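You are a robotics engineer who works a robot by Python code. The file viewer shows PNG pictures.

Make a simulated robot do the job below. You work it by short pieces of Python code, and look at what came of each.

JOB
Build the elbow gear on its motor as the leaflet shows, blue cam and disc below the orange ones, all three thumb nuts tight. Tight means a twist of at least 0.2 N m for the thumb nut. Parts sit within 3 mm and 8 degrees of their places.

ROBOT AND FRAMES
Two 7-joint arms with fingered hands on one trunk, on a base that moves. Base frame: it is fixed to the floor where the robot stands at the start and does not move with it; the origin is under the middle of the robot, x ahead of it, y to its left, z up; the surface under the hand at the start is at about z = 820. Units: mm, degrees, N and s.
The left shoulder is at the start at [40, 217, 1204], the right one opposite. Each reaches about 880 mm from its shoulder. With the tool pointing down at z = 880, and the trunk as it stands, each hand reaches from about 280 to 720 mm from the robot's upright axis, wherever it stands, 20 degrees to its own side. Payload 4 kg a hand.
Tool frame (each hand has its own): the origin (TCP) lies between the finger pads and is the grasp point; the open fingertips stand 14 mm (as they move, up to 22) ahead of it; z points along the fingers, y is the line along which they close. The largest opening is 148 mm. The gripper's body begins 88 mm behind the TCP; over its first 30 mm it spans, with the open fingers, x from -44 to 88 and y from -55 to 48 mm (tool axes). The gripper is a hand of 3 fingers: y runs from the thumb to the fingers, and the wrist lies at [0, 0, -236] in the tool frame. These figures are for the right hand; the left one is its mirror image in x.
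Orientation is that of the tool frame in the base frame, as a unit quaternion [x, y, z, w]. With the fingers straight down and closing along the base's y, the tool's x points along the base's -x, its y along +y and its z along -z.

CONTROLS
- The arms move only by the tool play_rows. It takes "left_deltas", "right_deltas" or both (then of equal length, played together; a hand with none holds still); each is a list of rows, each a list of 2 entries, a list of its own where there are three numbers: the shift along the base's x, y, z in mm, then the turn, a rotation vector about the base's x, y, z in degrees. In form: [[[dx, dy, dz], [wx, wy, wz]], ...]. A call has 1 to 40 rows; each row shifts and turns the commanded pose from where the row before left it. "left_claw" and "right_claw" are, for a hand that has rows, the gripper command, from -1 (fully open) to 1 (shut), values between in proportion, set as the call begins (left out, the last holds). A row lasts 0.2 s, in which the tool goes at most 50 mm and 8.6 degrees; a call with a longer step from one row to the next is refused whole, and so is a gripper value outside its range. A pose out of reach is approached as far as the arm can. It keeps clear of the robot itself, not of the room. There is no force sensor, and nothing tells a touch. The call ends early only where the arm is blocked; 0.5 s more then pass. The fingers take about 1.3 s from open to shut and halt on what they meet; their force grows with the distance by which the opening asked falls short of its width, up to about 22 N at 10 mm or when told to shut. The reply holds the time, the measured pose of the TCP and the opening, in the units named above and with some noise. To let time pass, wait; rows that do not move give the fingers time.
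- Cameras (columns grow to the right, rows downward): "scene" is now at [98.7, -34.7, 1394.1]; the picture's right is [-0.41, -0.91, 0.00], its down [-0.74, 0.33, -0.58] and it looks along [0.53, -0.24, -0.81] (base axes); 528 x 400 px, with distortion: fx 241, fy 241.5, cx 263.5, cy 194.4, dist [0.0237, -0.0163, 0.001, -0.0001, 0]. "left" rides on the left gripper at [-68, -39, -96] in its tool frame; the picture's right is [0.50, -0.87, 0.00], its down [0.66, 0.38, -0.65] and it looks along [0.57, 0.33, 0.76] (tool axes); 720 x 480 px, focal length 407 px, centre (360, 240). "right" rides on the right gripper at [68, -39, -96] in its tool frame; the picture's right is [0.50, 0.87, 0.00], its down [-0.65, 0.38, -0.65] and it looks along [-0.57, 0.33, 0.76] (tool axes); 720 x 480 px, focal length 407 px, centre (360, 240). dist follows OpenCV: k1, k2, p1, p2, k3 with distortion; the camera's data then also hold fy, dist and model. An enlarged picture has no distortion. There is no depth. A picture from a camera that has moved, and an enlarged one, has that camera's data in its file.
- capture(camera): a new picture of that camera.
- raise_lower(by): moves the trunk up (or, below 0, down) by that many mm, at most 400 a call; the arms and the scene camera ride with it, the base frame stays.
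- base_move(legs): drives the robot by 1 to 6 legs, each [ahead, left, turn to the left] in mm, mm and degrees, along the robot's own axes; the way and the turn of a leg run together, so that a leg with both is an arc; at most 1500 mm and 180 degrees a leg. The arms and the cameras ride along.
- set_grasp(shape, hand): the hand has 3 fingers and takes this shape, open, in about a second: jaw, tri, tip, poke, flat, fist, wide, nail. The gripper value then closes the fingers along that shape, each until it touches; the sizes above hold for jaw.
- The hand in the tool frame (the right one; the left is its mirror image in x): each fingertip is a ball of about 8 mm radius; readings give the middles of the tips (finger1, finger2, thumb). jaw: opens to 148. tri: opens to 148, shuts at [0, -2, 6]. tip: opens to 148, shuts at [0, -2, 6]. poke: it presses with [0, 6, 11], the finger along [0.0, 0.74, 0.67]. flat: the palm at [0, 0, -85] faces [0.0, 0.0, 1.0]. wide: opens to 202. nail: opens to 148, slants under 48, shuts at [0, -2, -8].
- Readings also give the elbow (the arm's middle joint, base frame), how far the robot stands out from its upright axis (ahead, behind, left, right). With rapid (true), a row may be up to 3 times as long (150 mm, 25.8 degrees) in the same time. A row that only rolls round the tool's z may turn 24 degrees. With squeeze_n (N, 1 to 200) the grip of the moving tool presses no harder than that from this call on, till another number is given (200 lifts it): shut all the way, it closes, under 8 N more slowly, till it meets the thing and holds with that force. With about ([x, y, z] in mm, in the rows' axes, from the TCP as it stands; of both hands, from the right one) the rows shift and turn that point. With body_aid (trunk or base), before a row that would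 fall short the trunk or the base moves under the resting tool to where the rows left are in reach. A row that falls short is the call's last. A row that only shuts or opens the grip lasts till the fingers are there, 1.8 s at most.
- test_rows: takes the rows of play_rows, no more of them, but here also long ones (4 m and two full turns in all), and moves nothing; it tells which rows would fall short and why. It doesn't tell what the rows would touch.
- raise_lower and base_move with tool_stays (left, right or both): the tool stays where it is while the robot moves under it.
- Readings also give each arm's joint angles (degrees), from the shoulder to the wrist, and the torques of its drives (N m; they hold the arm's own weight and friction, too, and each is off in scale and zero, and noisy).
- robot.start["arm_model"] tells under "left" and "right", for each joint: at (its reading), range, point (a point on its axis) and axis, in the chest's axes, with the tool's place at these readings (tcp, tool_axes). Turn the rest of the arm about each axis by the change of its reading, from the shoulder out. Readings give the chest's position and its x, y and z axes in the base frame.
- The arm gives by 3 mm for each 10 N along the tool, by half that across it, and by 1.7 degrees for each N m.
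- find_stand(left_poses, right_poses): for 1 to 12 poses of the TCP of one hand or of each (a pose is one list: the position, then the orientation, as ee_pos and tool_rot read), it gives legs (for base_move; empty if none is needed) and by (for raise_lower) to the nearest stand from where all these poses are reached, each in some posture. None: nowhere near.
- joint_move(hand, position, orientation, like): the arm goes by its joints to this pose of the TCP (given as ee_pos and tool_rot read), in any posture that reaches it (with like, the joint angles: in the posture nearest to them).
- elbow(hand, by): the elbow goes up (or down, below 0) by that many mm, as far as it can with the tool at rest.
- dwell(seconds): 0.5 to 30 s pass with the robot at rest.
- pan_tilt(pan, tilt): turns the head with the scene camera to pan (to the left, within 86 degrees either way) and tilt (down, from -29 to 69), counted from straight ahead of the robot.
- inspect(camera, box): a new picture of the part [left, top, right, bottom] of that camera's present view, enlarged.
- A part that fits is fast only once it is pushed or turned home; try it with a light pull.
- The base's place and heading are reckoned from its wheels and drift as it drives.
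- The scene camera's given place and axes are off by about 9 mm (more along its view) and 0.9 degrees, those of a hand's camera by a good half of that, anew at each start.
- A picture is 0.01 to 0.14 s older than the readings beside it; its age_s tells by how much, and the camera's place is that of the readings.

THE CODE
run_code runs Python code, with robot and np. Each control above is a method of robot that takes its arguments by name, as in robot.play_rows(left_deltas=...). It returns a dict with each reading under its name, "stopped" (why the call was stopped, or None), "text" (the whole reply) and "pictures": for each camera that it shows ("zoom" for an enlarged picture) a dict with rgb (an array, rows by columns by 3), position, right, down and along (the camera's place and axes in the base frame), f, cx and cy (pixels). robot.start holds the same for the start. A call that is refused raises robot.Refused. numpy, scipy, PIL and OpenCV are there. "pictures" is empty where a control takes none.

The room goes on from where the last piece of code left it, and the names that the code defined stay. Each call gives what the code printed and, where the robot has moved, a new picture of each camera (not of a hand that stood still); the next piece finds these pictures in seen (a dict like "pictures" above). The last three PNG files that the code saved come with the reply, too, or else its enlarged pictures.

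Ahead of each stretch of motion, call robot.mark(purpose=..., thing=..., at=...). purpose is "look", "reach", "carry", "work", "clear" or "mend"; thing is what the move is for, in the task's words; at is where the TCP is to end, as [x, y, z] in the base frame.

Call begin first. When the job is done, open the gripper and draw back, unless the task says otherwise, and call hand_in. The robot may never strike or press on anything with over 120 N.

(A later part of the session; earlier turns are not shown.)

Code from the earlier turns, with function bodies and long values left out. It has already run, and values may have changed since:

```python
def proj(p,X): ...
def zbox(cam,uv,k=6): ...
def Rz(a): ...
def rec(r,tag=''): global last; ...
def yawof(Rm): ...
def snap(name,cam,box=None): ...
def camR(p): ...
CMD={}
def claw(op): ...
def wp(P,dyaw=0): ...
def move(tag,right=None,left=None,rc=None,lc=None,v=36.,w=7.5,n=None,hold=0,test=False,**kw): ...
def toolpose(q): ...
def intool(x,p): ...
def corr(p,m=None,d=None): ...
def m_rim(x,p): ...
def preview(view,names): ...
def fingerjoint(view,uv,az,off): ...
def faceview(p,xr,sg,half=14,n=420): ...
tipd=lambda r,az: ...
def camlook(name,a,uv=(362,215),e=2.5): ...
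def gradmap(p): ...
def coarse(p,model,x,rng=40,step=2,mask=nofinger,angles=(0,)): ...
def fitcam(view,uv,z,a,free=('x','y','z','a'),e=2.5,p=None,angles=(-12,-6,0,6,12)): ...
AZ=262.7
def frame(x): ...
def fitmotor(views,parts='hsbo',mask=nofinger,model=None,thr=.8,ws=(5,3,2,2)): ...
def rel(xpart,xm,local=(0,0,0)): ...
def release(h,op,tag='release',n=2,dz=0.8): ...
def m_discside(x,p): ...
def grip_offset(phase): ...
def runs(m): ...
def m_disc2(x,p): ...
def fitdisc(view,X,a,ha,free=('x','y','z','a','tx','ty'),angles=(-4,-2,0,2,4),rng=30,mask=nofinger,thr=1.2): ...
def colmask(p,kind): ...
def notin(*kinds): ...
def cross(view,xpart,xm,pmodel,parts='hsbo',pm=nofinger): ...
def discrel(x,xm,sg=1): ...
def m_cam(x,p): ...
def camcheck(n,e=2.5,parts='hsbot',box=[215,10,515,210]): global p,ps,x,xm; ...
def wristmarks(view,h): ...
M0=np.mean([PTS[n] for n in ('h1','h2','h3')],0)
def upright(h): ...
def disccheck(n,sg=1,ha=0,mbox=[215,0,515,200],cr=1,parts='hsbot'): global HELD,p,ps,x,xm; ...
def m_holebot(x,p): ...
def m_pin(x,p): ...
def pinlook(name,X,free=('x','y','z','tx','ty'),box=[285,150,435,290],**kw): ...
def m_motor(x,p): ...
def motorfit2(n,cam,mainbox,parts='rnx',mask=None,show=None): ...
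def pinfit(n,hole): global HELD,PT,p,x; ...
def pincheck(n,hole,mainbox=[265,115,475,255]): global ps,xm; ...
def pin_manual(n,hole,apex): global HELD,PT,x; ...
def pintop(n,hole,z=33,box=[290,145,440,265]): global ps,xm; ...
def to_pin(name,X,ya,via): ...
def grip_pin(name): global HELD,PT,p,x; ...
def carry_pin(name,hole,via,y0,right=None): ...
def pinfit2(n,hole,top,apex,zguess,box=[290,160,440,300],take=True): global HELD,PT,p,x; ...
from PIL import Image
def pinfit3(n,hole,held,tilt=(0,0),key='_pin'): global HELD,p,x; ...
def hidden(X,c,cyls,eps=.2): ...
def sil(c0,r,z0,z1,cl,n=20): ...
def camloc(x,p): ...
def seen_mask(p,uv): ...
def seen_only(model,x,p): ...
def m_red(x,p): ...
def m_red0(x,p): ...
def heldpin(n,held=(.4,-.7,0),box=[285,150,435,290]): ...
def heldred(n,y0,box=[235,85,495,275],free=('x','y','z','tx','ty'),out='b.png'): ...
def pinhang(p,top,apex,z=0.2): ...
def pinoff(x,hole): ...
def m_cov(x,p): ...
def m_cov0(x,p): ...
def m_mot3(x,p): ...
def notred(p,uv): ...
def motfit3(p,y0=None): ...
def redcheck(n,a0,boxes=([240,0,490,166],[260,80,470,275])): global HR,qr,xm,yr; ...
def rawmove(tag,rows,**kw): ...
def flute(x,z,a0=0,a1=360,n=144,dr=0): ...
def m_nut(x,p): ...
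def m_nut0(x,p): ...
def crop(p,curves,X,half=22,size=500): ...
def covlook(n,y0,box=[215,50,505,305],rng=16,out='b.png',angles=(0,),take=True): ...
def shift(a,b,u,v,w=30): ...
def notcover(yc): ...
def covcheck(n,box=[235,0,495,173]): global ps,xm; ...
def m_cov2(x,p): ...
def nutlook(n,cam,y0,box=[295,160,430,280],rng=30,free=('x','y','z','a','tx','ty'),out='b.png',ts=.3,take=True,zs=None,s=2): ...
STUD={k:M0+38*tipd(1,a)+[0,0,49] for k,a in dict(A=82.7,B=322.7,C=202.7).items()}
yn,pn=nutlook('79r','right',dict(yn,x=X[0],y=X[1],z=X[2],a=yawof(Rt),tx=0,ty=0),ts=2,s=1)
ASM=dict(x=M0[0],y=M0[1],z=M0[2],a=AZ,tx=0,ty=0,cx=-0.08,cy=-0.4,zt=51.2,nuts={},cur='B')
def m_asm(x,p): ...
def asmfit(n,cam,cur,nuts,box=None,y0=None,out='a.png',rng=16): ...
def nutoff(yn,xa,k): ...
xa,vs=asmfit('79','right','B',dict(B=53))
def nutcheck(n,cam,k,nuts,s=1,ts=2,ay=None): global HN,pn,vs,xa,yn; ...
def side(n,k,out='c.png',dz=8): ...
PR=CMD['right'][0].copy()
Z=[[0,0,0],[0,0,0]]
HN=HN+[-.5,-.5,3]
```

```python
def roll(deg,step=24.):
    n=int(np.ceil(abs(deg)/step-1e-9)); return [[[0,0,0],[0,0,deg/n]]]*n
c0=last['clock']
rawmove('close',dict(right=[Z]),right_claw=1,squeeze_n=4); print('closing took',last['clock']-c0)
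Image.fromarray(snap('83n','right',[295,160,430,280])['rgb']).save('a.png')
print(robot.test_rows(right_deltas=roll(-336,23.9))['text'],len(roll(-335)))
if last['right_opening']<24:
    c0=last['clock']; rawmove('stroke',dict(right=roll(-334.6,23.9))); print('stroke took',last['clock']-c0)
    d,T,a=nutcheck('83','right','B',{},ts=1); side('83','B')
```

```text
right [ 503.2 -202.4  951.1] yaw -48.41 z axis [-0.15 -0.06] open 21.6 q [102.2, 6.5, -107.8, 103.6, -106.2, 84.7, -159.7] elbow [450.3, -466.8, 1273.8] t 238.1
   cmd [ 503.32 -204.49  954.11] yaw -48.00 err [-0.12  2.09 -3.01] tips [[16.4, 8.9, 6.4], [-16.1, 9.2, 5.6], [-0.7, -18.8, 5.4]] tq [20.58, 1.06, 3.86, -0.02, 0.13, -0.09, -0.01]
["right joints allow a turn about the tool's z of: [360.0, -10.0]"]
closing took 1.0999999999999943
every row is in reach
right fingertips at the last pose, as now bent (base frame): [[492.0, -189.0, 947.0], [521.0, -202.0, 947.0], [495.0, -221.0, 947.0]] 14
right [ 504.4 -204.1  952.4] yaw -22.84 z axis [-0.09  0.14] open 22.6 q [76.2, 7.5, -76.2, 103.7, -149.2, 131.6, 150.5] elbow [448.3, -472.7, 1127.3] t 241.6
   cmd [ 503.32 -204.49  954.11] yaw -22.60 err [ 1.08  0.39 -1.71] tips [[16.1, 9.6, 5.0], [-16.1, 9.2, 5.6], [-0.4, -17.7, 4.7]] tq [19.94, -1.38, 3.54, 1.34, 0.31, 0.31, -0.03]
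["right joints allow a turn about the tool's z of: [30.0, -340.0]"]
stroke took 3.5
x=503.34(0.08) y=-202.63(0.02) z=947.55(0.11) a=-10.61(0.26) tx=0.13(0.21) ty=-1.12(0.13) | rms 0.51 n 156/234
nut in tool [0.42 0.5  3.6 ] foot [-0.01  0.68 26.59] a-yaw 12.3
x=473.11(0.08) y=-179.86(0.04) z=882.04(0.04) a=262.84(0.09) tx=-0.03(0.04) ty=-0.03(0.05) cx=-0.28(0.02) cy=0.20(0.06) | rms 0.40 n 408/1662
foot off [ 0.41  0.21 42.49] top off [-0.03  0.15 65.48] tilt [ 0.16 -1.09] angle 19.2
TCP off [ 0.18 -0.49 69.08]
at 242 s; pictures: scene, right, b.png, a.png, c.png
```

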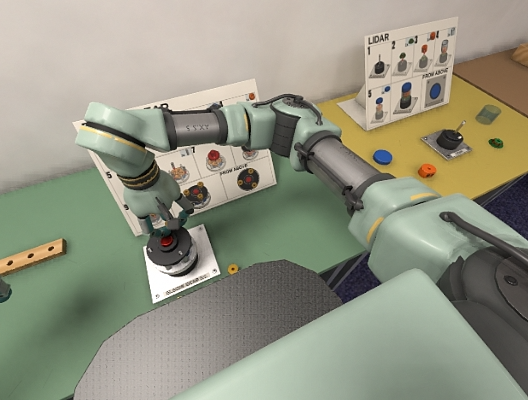

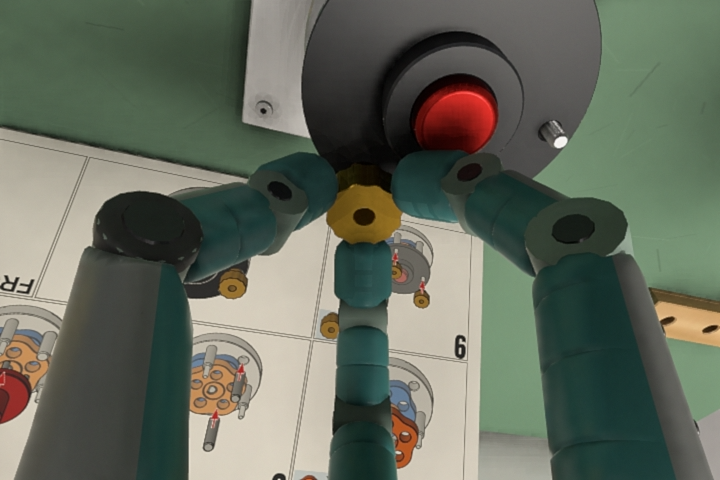

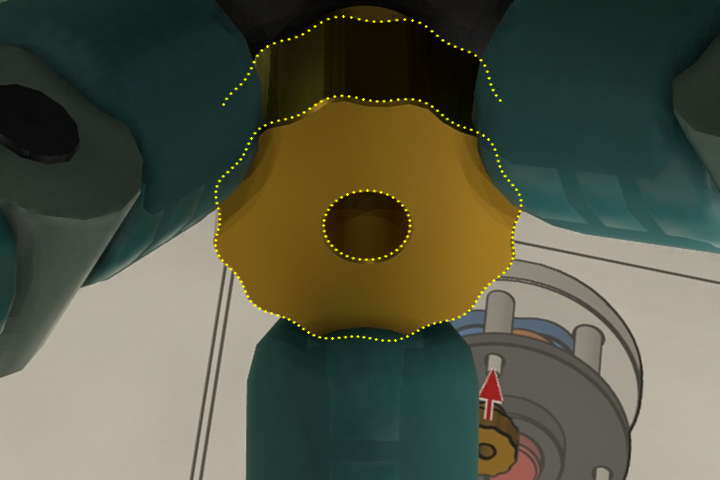

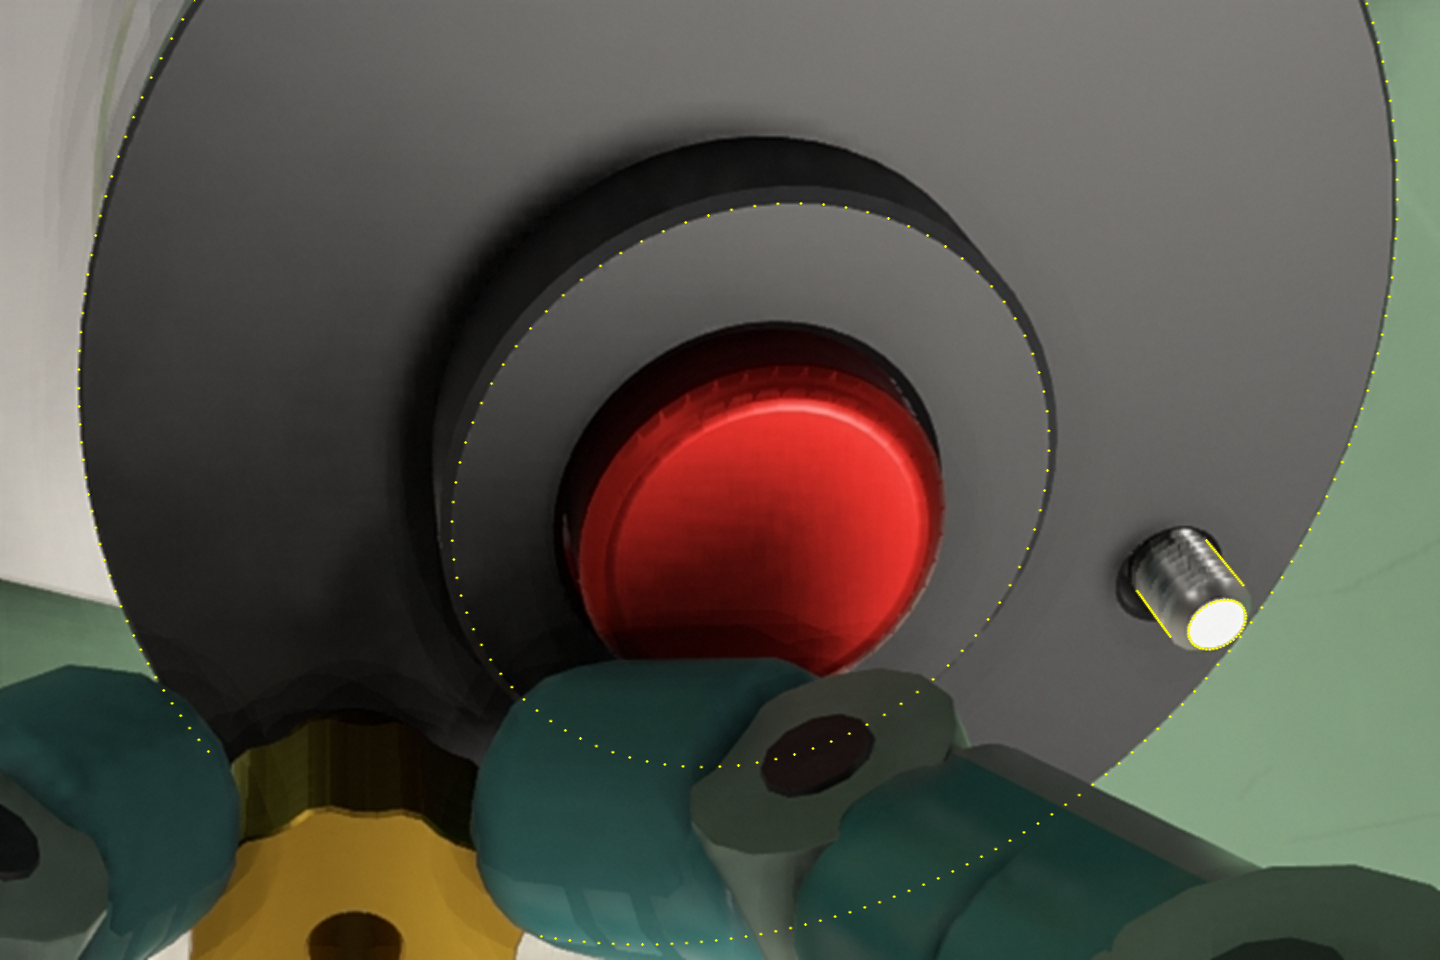

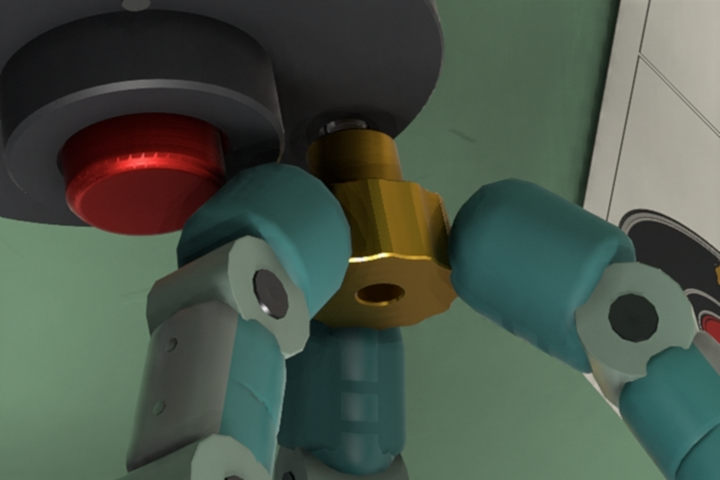

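```python
def rewind(h,deg,dz=4.5,down=None,dxy=(0,0),op=32):
    down=dz if down is None else down
    rows=[[[0,0,dz],[0,0,0]]]+roll(deg-8,23.9)+[[[dxy[0],dxy[1],-down],[0,0,8]]]
    return rawmove('rewind',{h:rows},**{h+'_claw':claw(op)})
def stroke(h,deg,sq=4,step=23.9):
    return rawmove('stroke',{h:[Z,Z]+roll(-deg,step)},squeeze_n=sq,**{h+'_claw':1})
rawmove('stroke end',dict(right=roll(-19.4)))
rewind('right',354)
d,T,a=nutcheck('84','right','B',{},ts=1)
```

```text
right [ 504.3 -204.   952.8] yaw -42.09 z axis [-0.15 -0.07] open 23.0 q [74.3, 6.9, -73.9, 103.5, -153.7, 136.2, 166.0] elbow [444.5, -467.0, 1115.3] t 242.3
   cmd [ 503.32 -204.49  954.11] yaw -42.00 err [ 0.98  0.49 -1.31] tips [[16.1, 9.6, 5.0], [-16.1, 9.2, 5.6], [-0.4, -17.7, 4.7]] tq [20.16, -2.6, 4.53, 1.72, 0.1, 0.38, 0.04]
["right joints allow a turn about the tool's z of: [10.0, -360.0]"]
right [ 503.  -203.2  953.1] yaw -48.01 z axis [ 0.1  -0.05] open 31.9 q [104.8, 5.6, -110.8, 103.6, -102.7, 80.6, -159.0] elbow [447.7, -460.2, 1289.2] t 246.2
   cmd [ 503.32 -204.49  954.11] yaw -48.00 err [-0.32  1.29 -1.01] tips [[21.1, 12.4, 5.0], [-19.9, 11.2, 5.9], [0.3, -23.5, 5.9]] tq [20.64, 1.45, 3.89, -0.46, -0.07, -0.04, 0.0]
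["right joints allow a turn about the tool's z of: [360.0, -10.0]"]
x=502.67(0.06) y=-203.34(0.02) z=948.17(0.09) a=-60.57(0.22) tx=-0.48(0.15) ty=-0.80(0.11) | rms 0.53 n 235/234
nut in tool [ 0.44 -0.38  4.62] foot [ 0.09 -0.3  27.62] a-yaw 17.5
x=472.37(0.08) y=-180.63(0.03) z=882.73(0.04) a=262.87(0.09) tx=-0.06(0.04) ty=0.02(0.06) cx=-0.12(0.01) cy=0.23(0.06) | rms 0.41 n 405/1662
foot off [ 0.31 -0.01 42.44] top off [-0.02  0.16 65.43] tilt [-0.43 -0.82] angle 29.3
TCP off [ 0.55  0.08 70.06]
at 246 s; pictures: scene, right, b.png, a.png
```

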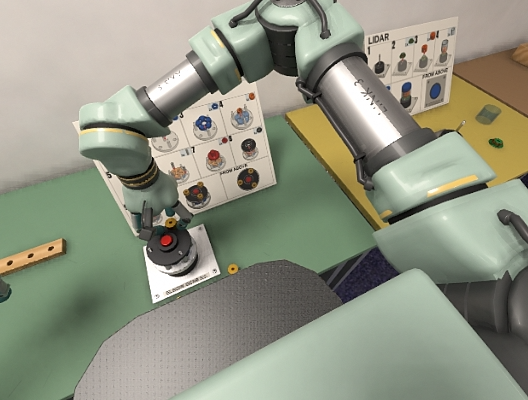

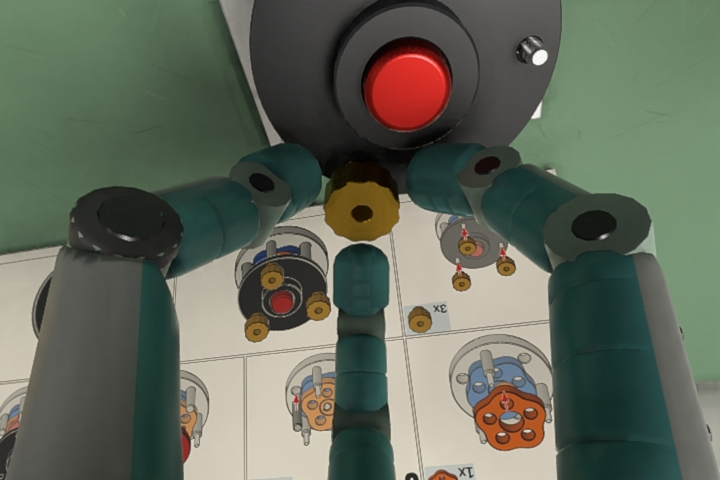

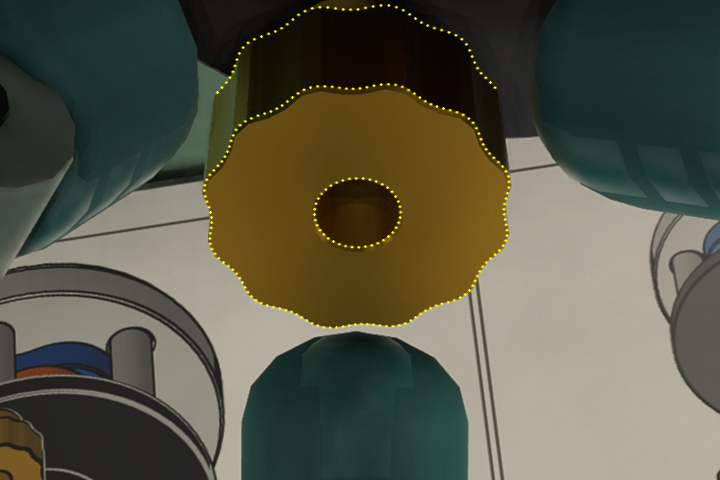

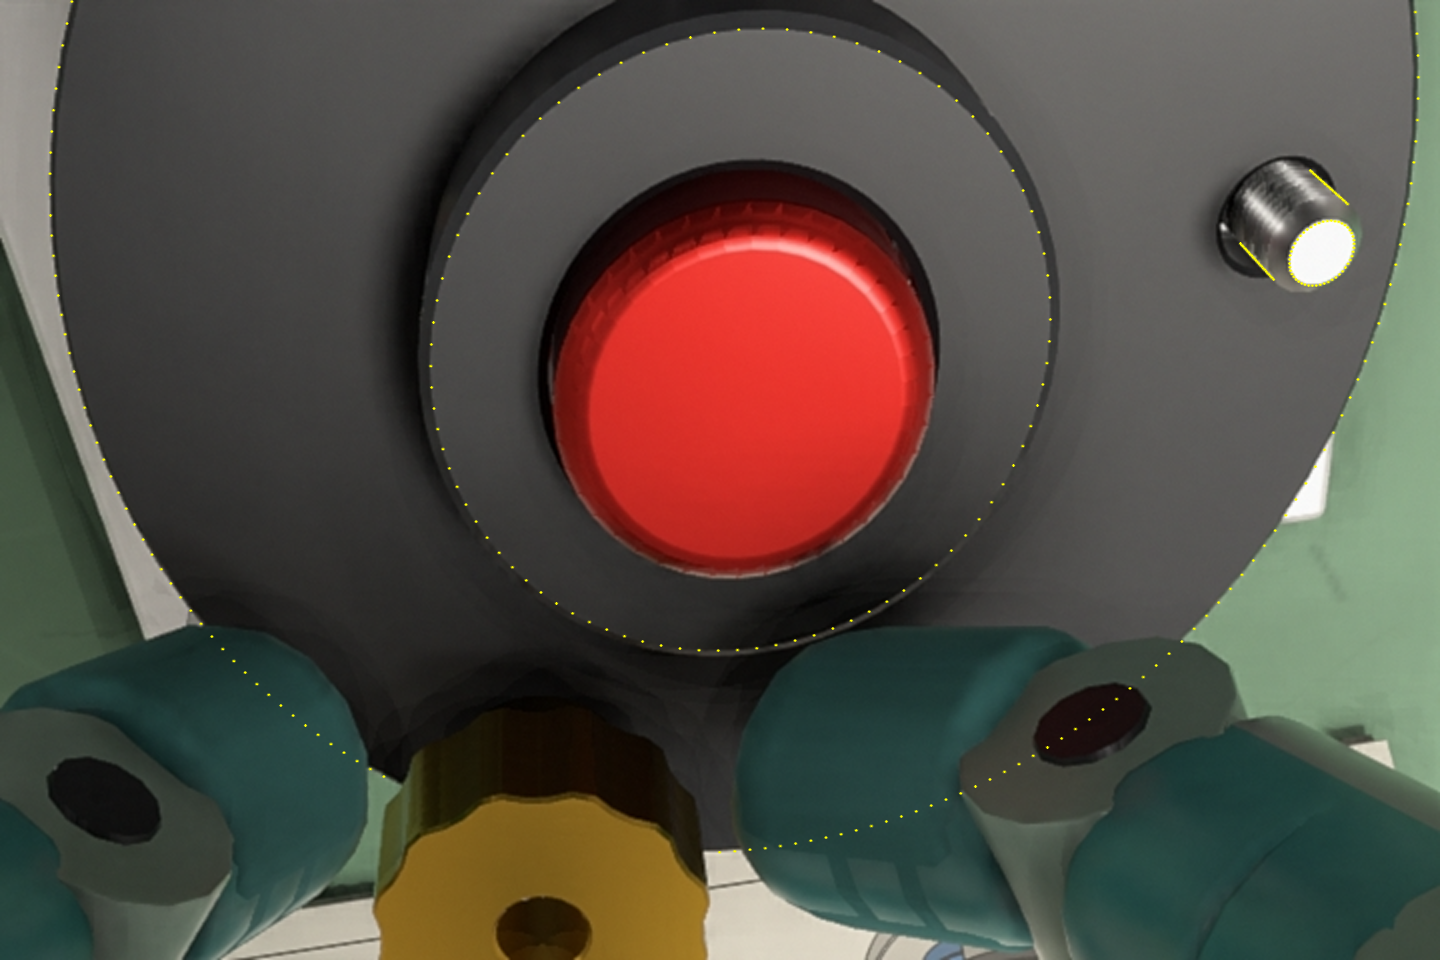

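```python
def stroke(h,deg,sq=4,step=23.9,d=(0,0,0),wait=3):
    return rawmove('stroke',{h:[[list(map(float,d)),[0,0,0]]]+[Z]*wait+roll(-deg,step)},squeeze_n=sq,**{h+'_claw':1})
stroke('right',354,d=(-.2,0,-1.1))
d,T,a=nutcheck('85','right','B',{},ts=1); side('85','B')
```

```text
right [ 503.3 -203.8  950.9] yaw -42.45 z axis [-0.02  0.26] open 21.5 q [74.4, 7.1, -73.6, 103.7, -153.5, 136.0, 166.5] elbow [443.0, -468.4, 1112.7] t 250.5
   cmd [ 503.12 -204.49  953.01] yaw -42.00 err [ 0.18  0.69 -2.11] tips [[16.3, 9.8, 5.2], [-14.6, 9.0, 6.3], [0.2, -17.7, 6.1]] tq [20.26, -1.71, 4.77, 1.79, 0.25, 0.41, 0.04]
["right joints allow a turn about the tool's z of: [10.0, -360.0]"]
x=502.37(0.07) y=-202.35(0.02) z=946.33(0.11) a=-52.69(0.26) tx=-0.51(0.21) ty=-0.94(0.14) | rms 0.52 n 156/234
nut in tool [0.57 0.08 3.87] foot [ 0.01  0.12 26.86] a-yaw 19.7
x=472.09(0.08) y=-179.67(0.03) z=881.83(0.04) a=262.86(0.09) tx=-0.09(0.04) ty=0.03(0.06) cx=-0.16(0.01) cy=0.22(0.06) | rms 0.40 n 406/1662
foot off [ 0.34 -0.01 41.48] top off [-0.05  0.16 64.48] tilt [-0.42 -0.96] angle 7.1
TCP off [ 0.33 -0.31 68.34]
at 250 s; pictures: scene, right, b.png, a.png, c.png
```

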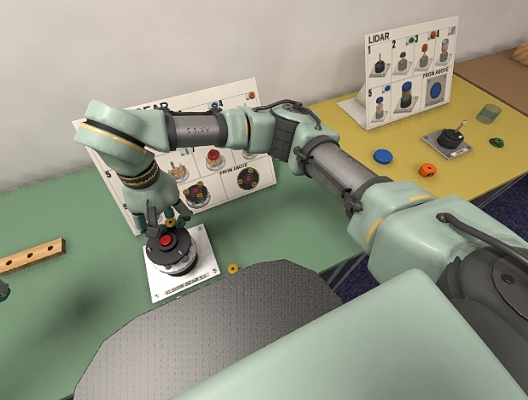

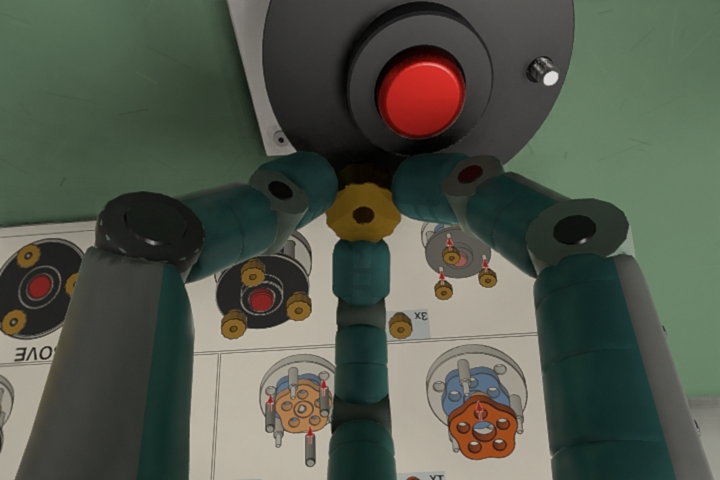

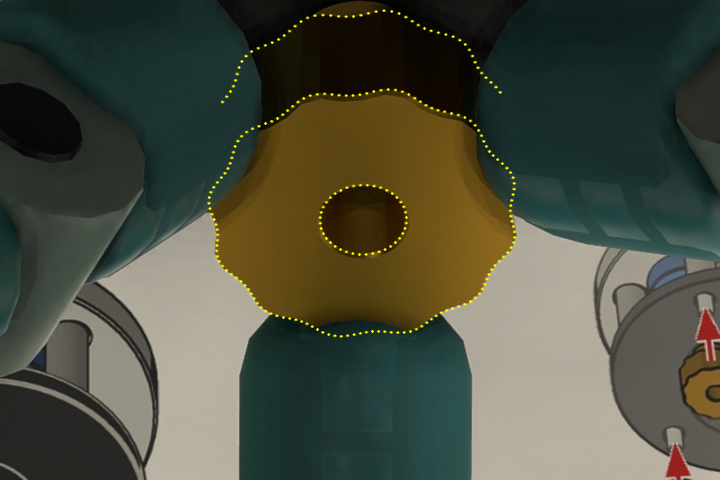

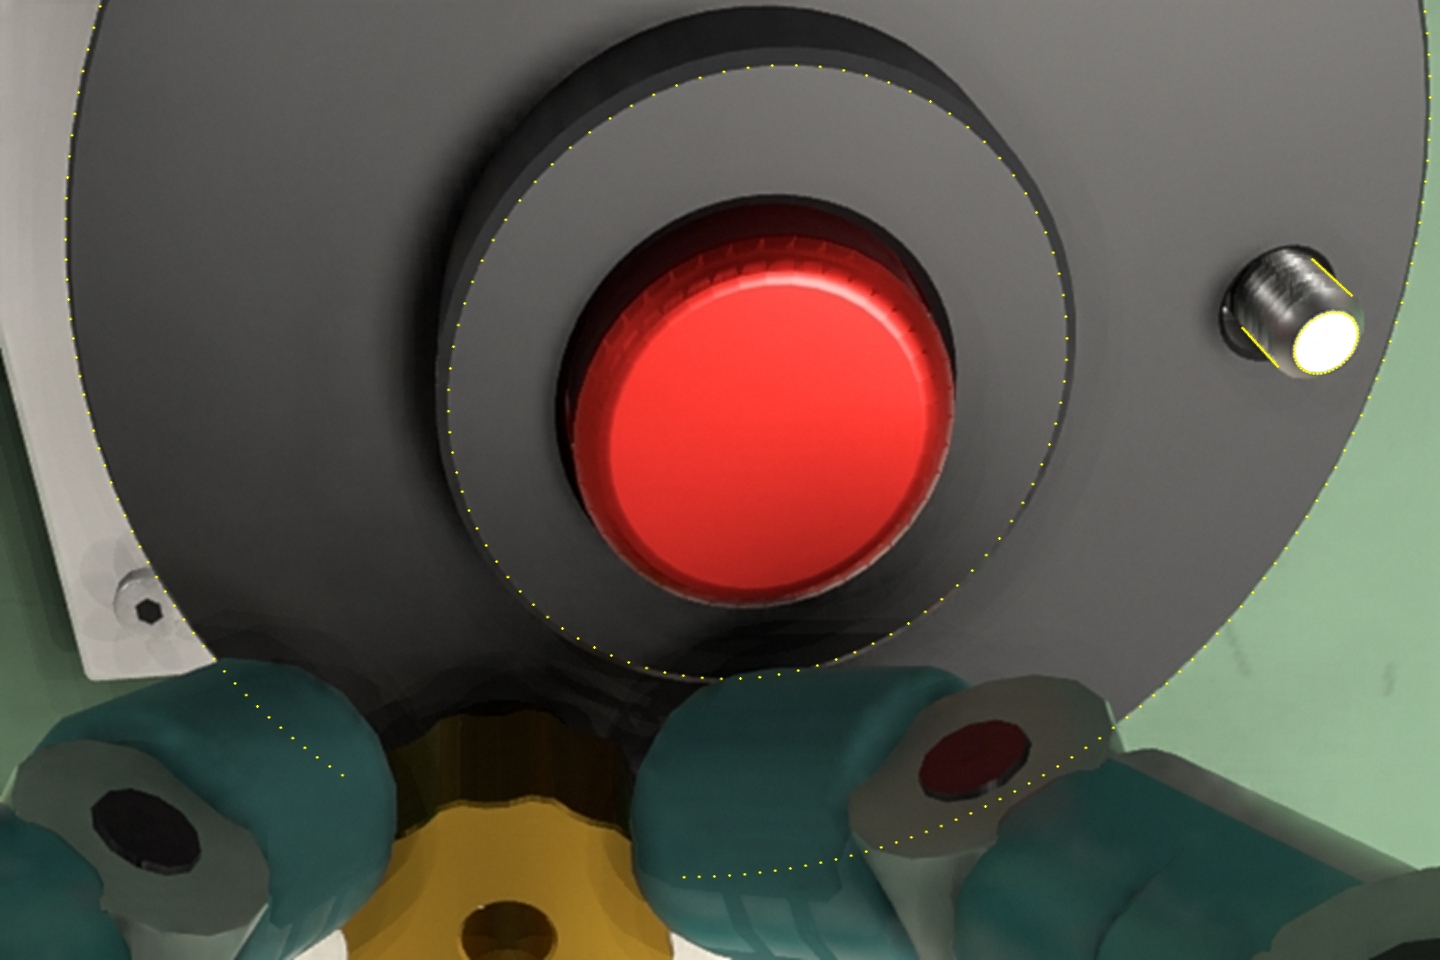

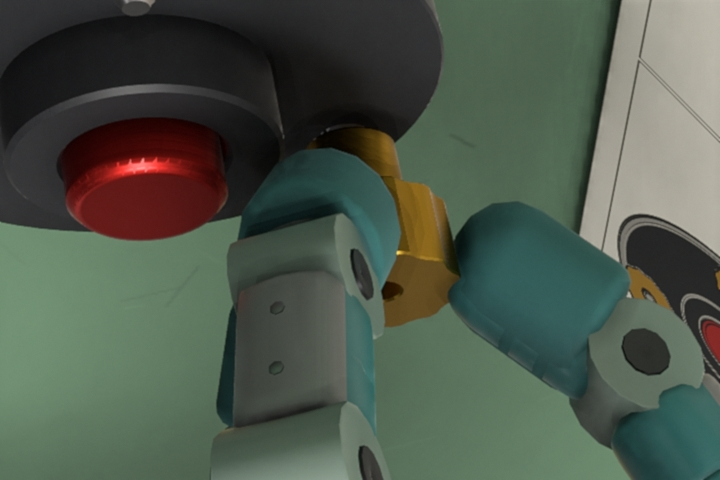

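```python
rewind('right',354,dz=5,down=5.3)
stroke('right',354)
d,T,a=nutcheck('86','right','B',{},ts=1); side('86','B')
import os
os.remove('a.png')
```

```text
right [ 503.2 -203.8  951.2] yaw -48.01 z axis [ 0.1  -0.05] open 31.3 q [105.0, 5.6, -111.0, 103.9, -102.5, 80.4, -158.9] elbow [452.1, -464.5, 1287.4] t 254.3
   cmd [ 503.12 -204.49  952.71] yaw -48.00 err [ 0.08  0.69 -1.51] tips [[19.7, 12.1, 5.5], [-21.6, 11.3, 5.8], [-0.4, -24.1, 5.8]] tq [19.51, 0.76, 3.66, -0.9, 0.0, -0.01, -0.05]
["right joints allow a turn about the tool's z of: [360.0, -10.0]"]
right [ 503.6 -203.9  951.1] yaw -42.09 z axis [-0.13  0.3 ] open 20.3 q [74.5, 7.1, -74.1, 103.7, -152.8, 135.2, 166.7] elbow [445.8, -468.5, 1116.4] t 259.2
   cmd [ 503.12 -204.49  952.71] yaw -42.00 err [ 0.48  0.59 -1.61] tips [[16.1, 9.1, 6.5], [-16.3, 9.4, 6.0], [0.4, -17.7, 6.0]] tq [20.71, -3.01, 4.53, 1.32, -0.02, -0.04, 0.07]
["right joints allow a turn about the tool's z of: [10.0, -360.0]"]
x=503.45(0.07) y=-203.27(0.02) z=944.94(0.11) a=-45.57(0.26) tx=-0.25(0.20) ty=-0.99(0.13) | rms 0.51 n 156/234
nut in tool [0.27 0.8  4.44] foot [-0.26  0.95 27.44] a-yaw 26.4
x=473.08(0.08) y=-180.48(0.03) z=881.56(0.04) a=262.87(0.09) tx=-0.01(0.04) ty=0.04(0.06) cx=-0.16(0.01) cy=0.23(0.06) | rms 0.41 n 399/1662
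foot off [ 0.44  0.04 40.41] top off [ 0.03  0.14 63.41] tilt [-0.24 -1.03] angle 14.3
TCP off [-0.3  -0.66 67.85]
at 259 s; pictures: scene, b.png, c.png
```

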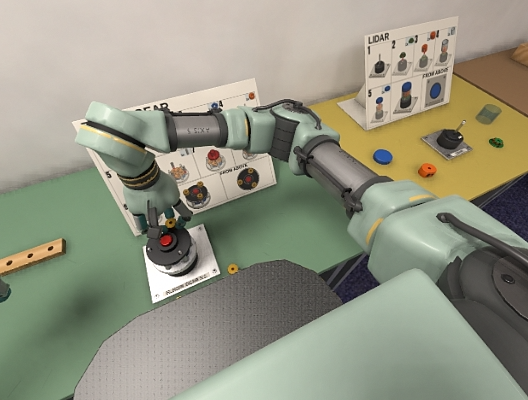

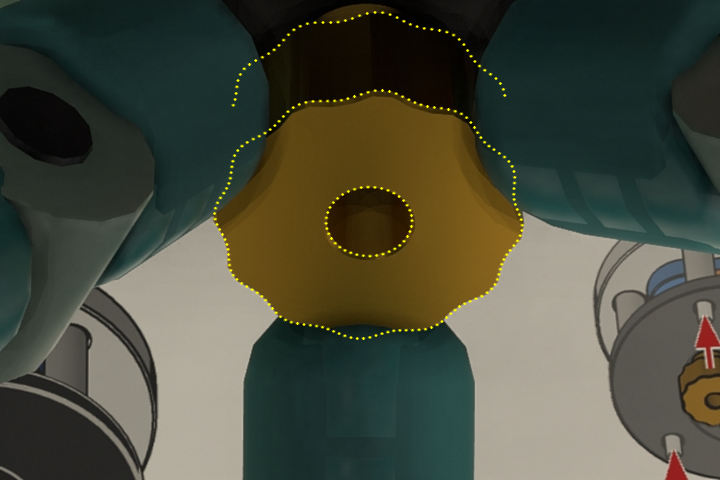

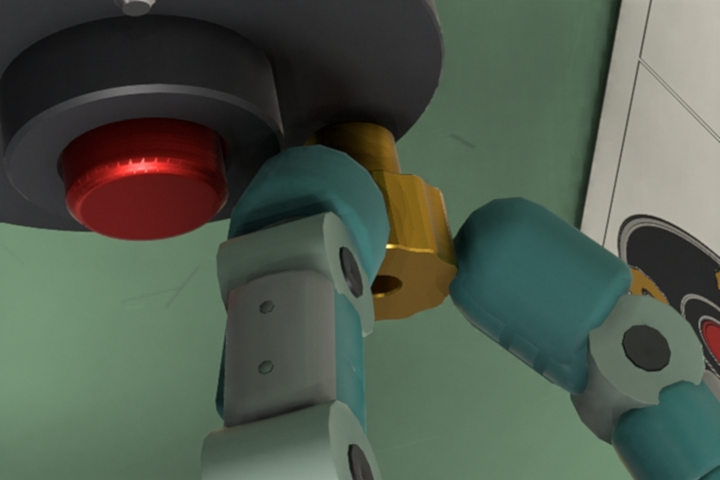

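```python
rewind('right',354,dz=5.5,down=5.5,dxy=(0,.3))
stroke('right',354)
d,T,a=nutcheck('87','right','B',{},ts=1); side('87','B'); os.remove('a.png')
def torq(h,n=12):
    v=np.array([robot.capture(camera='scene')[h+'_joint torques'] for i in range(n)]); print('torques',v.mean(0).round(3),'sd',v.std(0).round(3)); return v.mean(0)
torq('right')
```

```text
right [ 503.  -203.5  950.8] yaw -47.80 z axis [0.15 0.06] open 31.7 q [105.5, 5.7, -111.3, 103.8, -102.0, 79.9, -159.1] elbow [448.7, -462.8, 1289.3] t 263.2
   cmd [ 503.12 -204.19  952.71] yaw -48.00 err [-0.12  0.69 -1.91] tips [[21.4, 11.9, 6.0], [-20.5, 11.5, 5.8], [0.0, -23.7, 6.4]] tq [20.13, 0.49, 3.92, -0.9, -0.08, -0.06, 0.0]
["right joints allow a turn about the tool's z of: [360.0, -10.0]"]
right [ 502.  -202.6  950.7] yaw -42.20 z axis [-0.07  0.15] open 20.3 q [74.0, 7.0, -73.8, 103.6, -153.9, 136.0, 166.2] elbow [447.0, -471.3, 1115.3] t 267.8
   cmd [ 503.12 -204.19  952.71] yaw -42.00 err [-1.12  1.59 -2.01] tips [[15.3, 9.6, 5.4], [-15.1, 10.5, 5.0], [0.3, -18.1, 6.4]] tq [20.17, -1.91, 4.27, 1.02, -0.25, -0.27, 0.05]
["right joints allow a turn about the tool's z of: [10.0, -360.0]"]
x=503.09(0.07) y=-203.76(0.02) z=944.41(0.10) a=-28.45(0.26) tx=-0.51(0.21) ty=-0.94(0.13) | rms 0.48 n 155/234
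nut in tool [-0.17  1.    6.07] foot [-0.69  1.12 29.07] a-yaw 13.8
x=472.73(0.08) y=-181.07(0.03) z=882.01(0.04) a=262.85(0.09) tx=-0.12(0.04) ty=0.02(0.06) cx=-0.16(0.01) cy=0.20(0.06) | rms 0.40 n 407/1662
foot off [ 0.44 -0.02 39.36] top off [ 0.05  0.13 62.36] tilt [-0.4  -0.96] angle 1.4
TCP off [-0.74 -0.52 68.43]
Traceback (most recent call last):
  File "code149", line 6, in <module>
    torq('right')
    ~~~~^^^^^^^^^
  File "code149", line 5, in torq
    v=np.array([robot.capture(camera='scene')[h+'_joint torques'] for i in range(n)]); print('torques',v.mean(0).round(3),'sd',v.std(0).round(3)); return v.mean(0)
                ~~~~~~~~~~~~~~~~~~~~~~~~~~~~~^^^^^^^^^^^^^^^^^^^^
KeyError: 'right_joint torques'
at 268 s; pictures: scene, b.png, c.png
```

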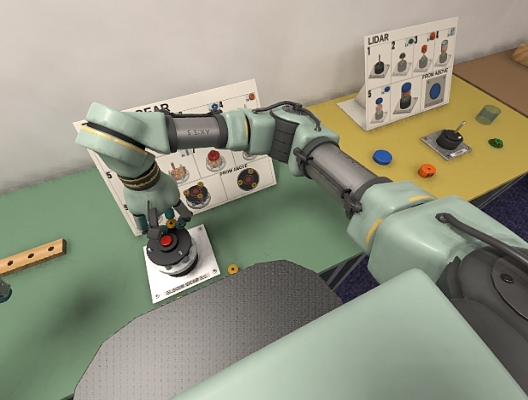

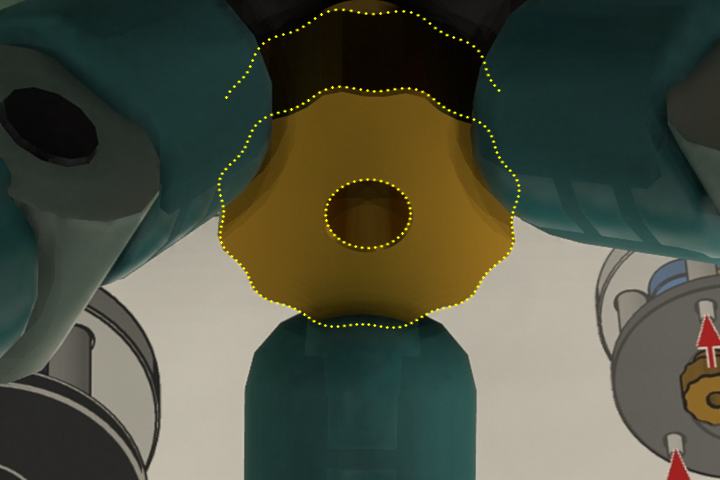

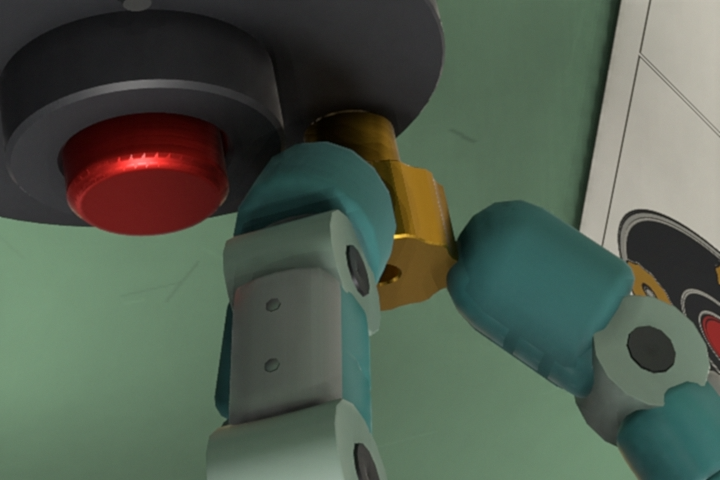

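```python
import re,ast
def reading(h,n=10):
    tq=[];qs=[]
    for i in range(n):
        t=robot.capture(camera='scene')['text']
        tq.append(ast.literal_eval(re.search(h+r'_joint torques: (\[.*\])',t).group(1)))
    tq=np.array(tq); print('torques',tq.mean(0).round(3),'sd',tq.std(0).round(3)); return tq.mean(0)
reading('right',4)
rewind('right',119,dz=5.2,down=8.4,dxy=(.6,.3))
HN=np.array([0,0,3.]); d,T,a=nutcheck('88','right','B',{},ts=1); side('88','B')
```

```text
Traceback (most recent call last):
  File "code150", line 8, in <module>
    reading('right',4)
    ~~~~~~~^^^^^^^^^^^
  File "code150", line 6, in reading
    tq.append(ast.literal_eval(re.search(h+r'_joint torques: (\[.*\])',t).group(1)))
                               ^^^^^^^^^^^^^^^^^^^^^^^^^^^^^^^^^^^^^^^^^^^^^^^^
AttributeError: 'NoneType' object has no attribute 'group'
at 268 s; pictures: none, as the robot has not moved
```

```python
r=robot.capture(camera='scene'); print(r['text'], list(r)); r=robot.capture(camera='right'); print(r['text'])
rewind('right',119,dz=5.2,down=8.4,dxy=(.6,.3))
HN=np.array([0,0,3.]); d,T,a=nutcheck('88','right','B',{},ts=1); side('88','B')
```

```text
taken ['stopped', 'text', 'taken', 'pictures']
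taken
right [ 504.2 -202.7  946.8] yaw 76.93 z axis [-0.41 -0.03] open 30.8 q [86.9, 8.7, -90.4, 102.9, -128.1, 109.2, 64.8] elbow [457.3, -481.2, 1191.0] t 269.8
   cmd [ 503.72 -203.89  949.51] yaw 77.00 err [ 0.48  1.19 -2.71] tips [[21.2, 12.8, 6.0], [-21.0, 10.9, 5.3], [0.1, -24.3, 7.2]] tq [19.71, -0.01, 4.08, 0.83, 0.06, 0.14, 0.04]
["right joints allow a turn about the tool's z of: [130.0, -250.0]"]
x=502.32(0.02) y=-203.28(0.06) z=944.63(0.08) a=62.01(0.23) tx=-0.25(0.16) ty=1.01(0.15) | rms 0.53 n 217/234
nut in tool [0.19 1.21 1.61] foot [ 0.28  1.4  24.61] a-yaw 15.2
x=472.16(0.05) y=-180.47(0.06) z=882.20(0.05) a=262.86(0.06) tx=0.08(0.04) ty=-0.01(0.03) cx=-0.28(0.03) cy=-0.36(0.03) | rms 0.47 n 379/2216
foot off [-0.54  0.09 39.46] top off [-0.13  0.22 62.46] tilt [-0.32  1.02] angle 1.8
TCP off [ 1.11  0.13 64.06]
at 270 s; pictures: scene, right, b.png, a.png, c.png
```

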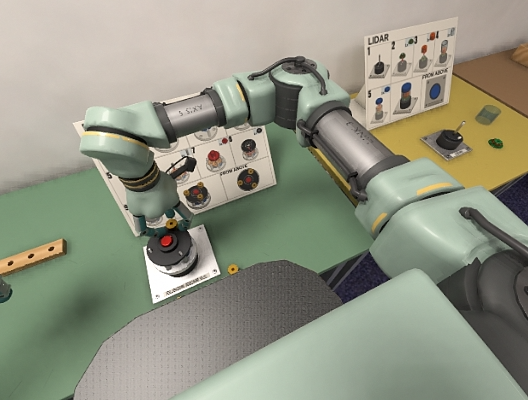

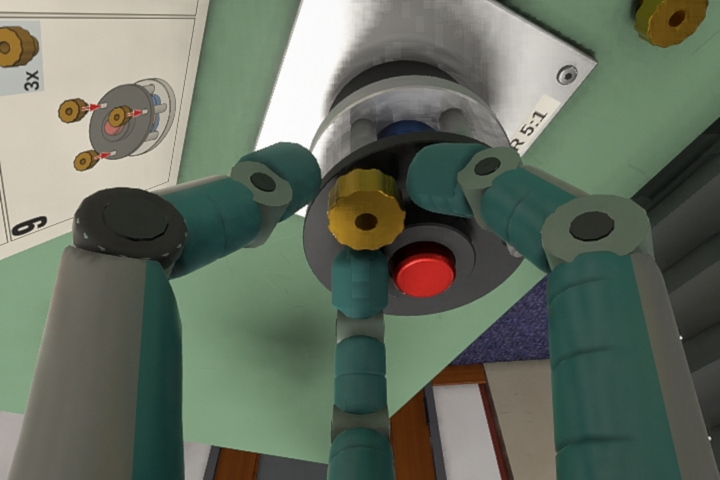

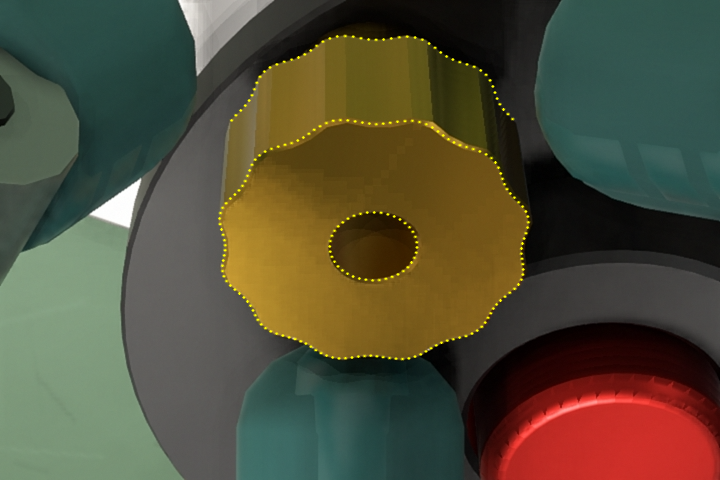

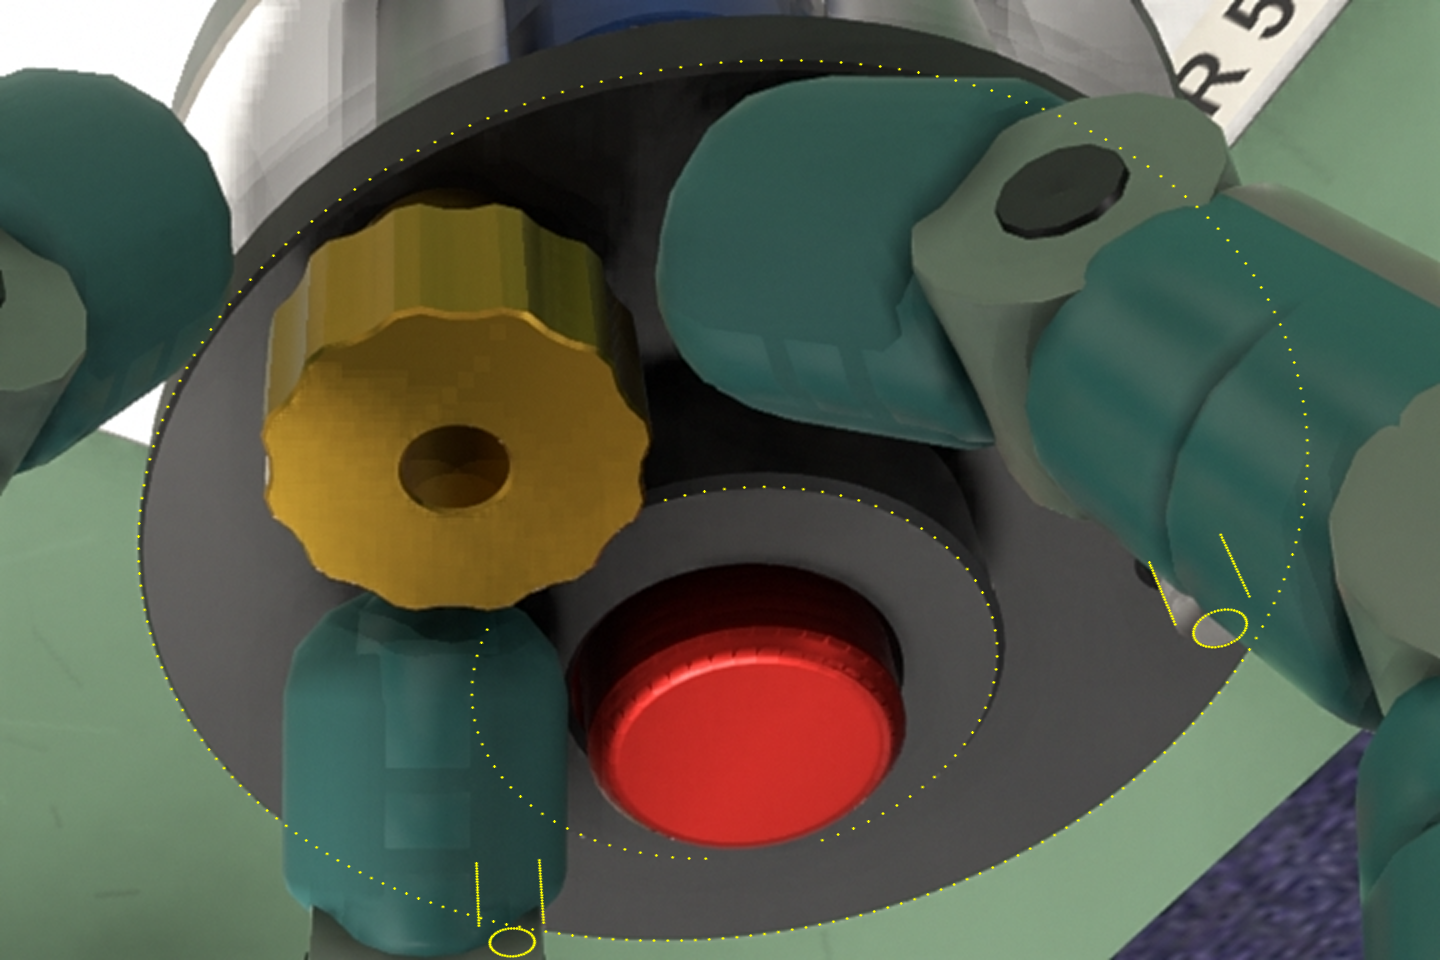

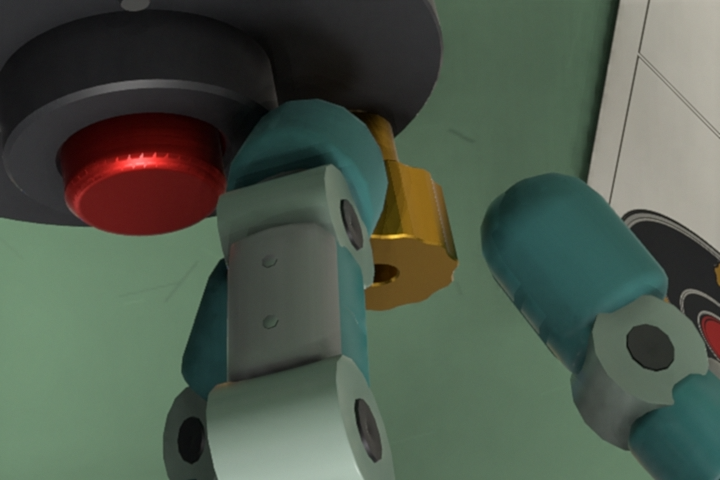

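```python
stroke('right',24,sq=10,step=8,d=(-.6,0,.6),wait=5)
d,T,a=nutcheck('89','right','B',{},ts=1); side('89','B'); os.remove('a.png')
```

```text
right [ 503.2 -203.2  947.4] yaw 53.13 z axis [-0.1  -0.05] open 19.4 q [84.6, 8.6, -87.6, 103.4, -132.3, 113.5, 86.8] elbow [455.5, -480.2, 1173.8] t 272.4
   cmd [ 503.12 -203.89  950.11] yaw 53.00 err [ 0.08  0.69 -2.71] tips [[15.0, 7.9, 4.6], [-16.7, 9.4, 6.1], [-0.1, -18.0, 5.8]] tq [21.25, -1.75, 5.28, 1.17, 0.24, -0.1, -0.08]
["right joints allow a turn about the tool's z of: [110.0, -270.0]"]
x=502.35(0.02) y=-203.54(0.07) z=944.69(0.10) a=40.95(0.25) tx=0.96(0.13) ty=-0.05(0.23) | rms 0.50 n 153/234
nut in tool [0.16 0.16 1.71] foot [-0.22  0.33 24.71] a-yaw 17.8
x=471.87(0.05) y=-179.85(0.06) z=881.53(0.04) a=262.76(0.05) tx=0.02(0.04) ty=-0.01(0.05) cx=-0.59(0.02) cy=-0.19(0.03) | rms 0.53 n 509/2216
foot off [ 0.25 -0.29 40.17] top off [ 0.23 -0.67 63.16] tilt [ 0.94 -0.04] angle 10.9
TCP off [ 0.47 -0.63 64.88]
at 272 s; pictures: scene, right, b.png, c.png
```

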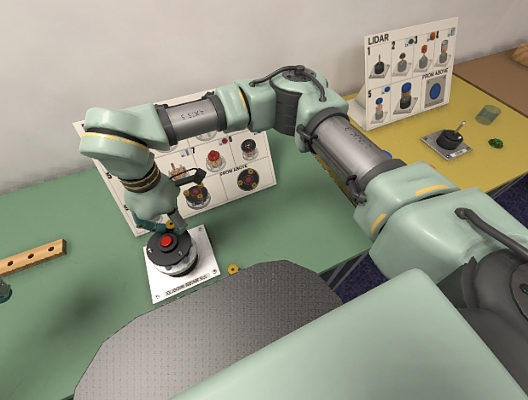

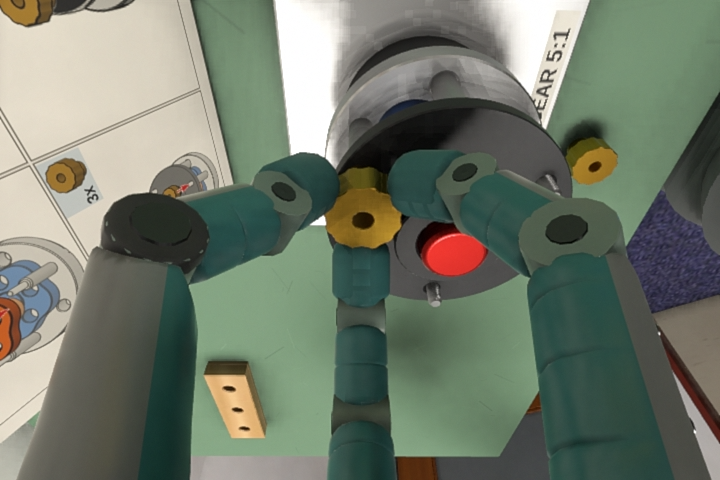

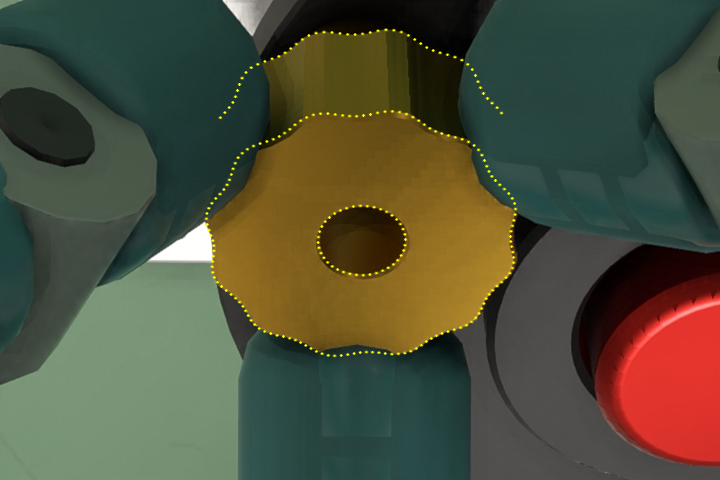

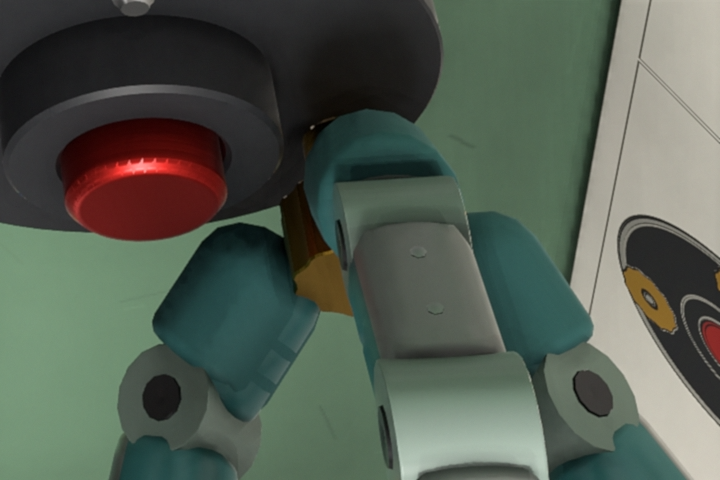

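```python
rawmove('tighten',dict(right=roll(-24,8)))
d,T,a=nutcheck('90','right','B',{},ts=1); os.remove('a.png')
```

```text
right [ 502.9 -202.8  947.2] yaw 28.96 z axis [-0.31  0.28] open 19.3 q [81.3, 8.3, -83.4, 103.4, -137.9, 119.5, 107.1] elbow [450.6, -476.5, 1153.9] t 273.5
   cmd [ 503.12 -203.89  950.11] yaw 29.00 err [-0.22  1.09 -2.91] tips [[14.4, 8.3, 6.4], [-16.1, 8.6, 6.0], [-0.1, -18.0, 5.8]] tq [20.74, -4.48, 5.27, 1.14, 0.09, -0.5, 0.09]
["right joints allow a turn about the tool's z of: [80.0, -290.0]"]
x=501.08(0.04) y=-203.10(0.06) z=944.03(0.09) a=16.01(0.26) tx=0.85(0.15) ty=-0.30(0.21) | rms 0.46 n 152/234
nut in tool [-0.02 -0.31  1.69] foot [-0.35 -0.19 24.69] a-yaw 17.0
x=470.73(0.04) y=-180.35(0.06) z=881.67(0.05) a=262.88(0.02) tx=-0.09(0.05) ty=0.10(0.04) cx=-0.33(0.02) cy=-0.04(0.01) | rms 0.47 n 648/2216
foot off [ 0.11  0.46 39.37] top off [-0.05  0.08 62.37] tilt [ 0.94 -0.4 ] angle 15.8
TCP off [-0.21  0.34 64.06]
at 273 s; pictures: scene, right, b.png
```

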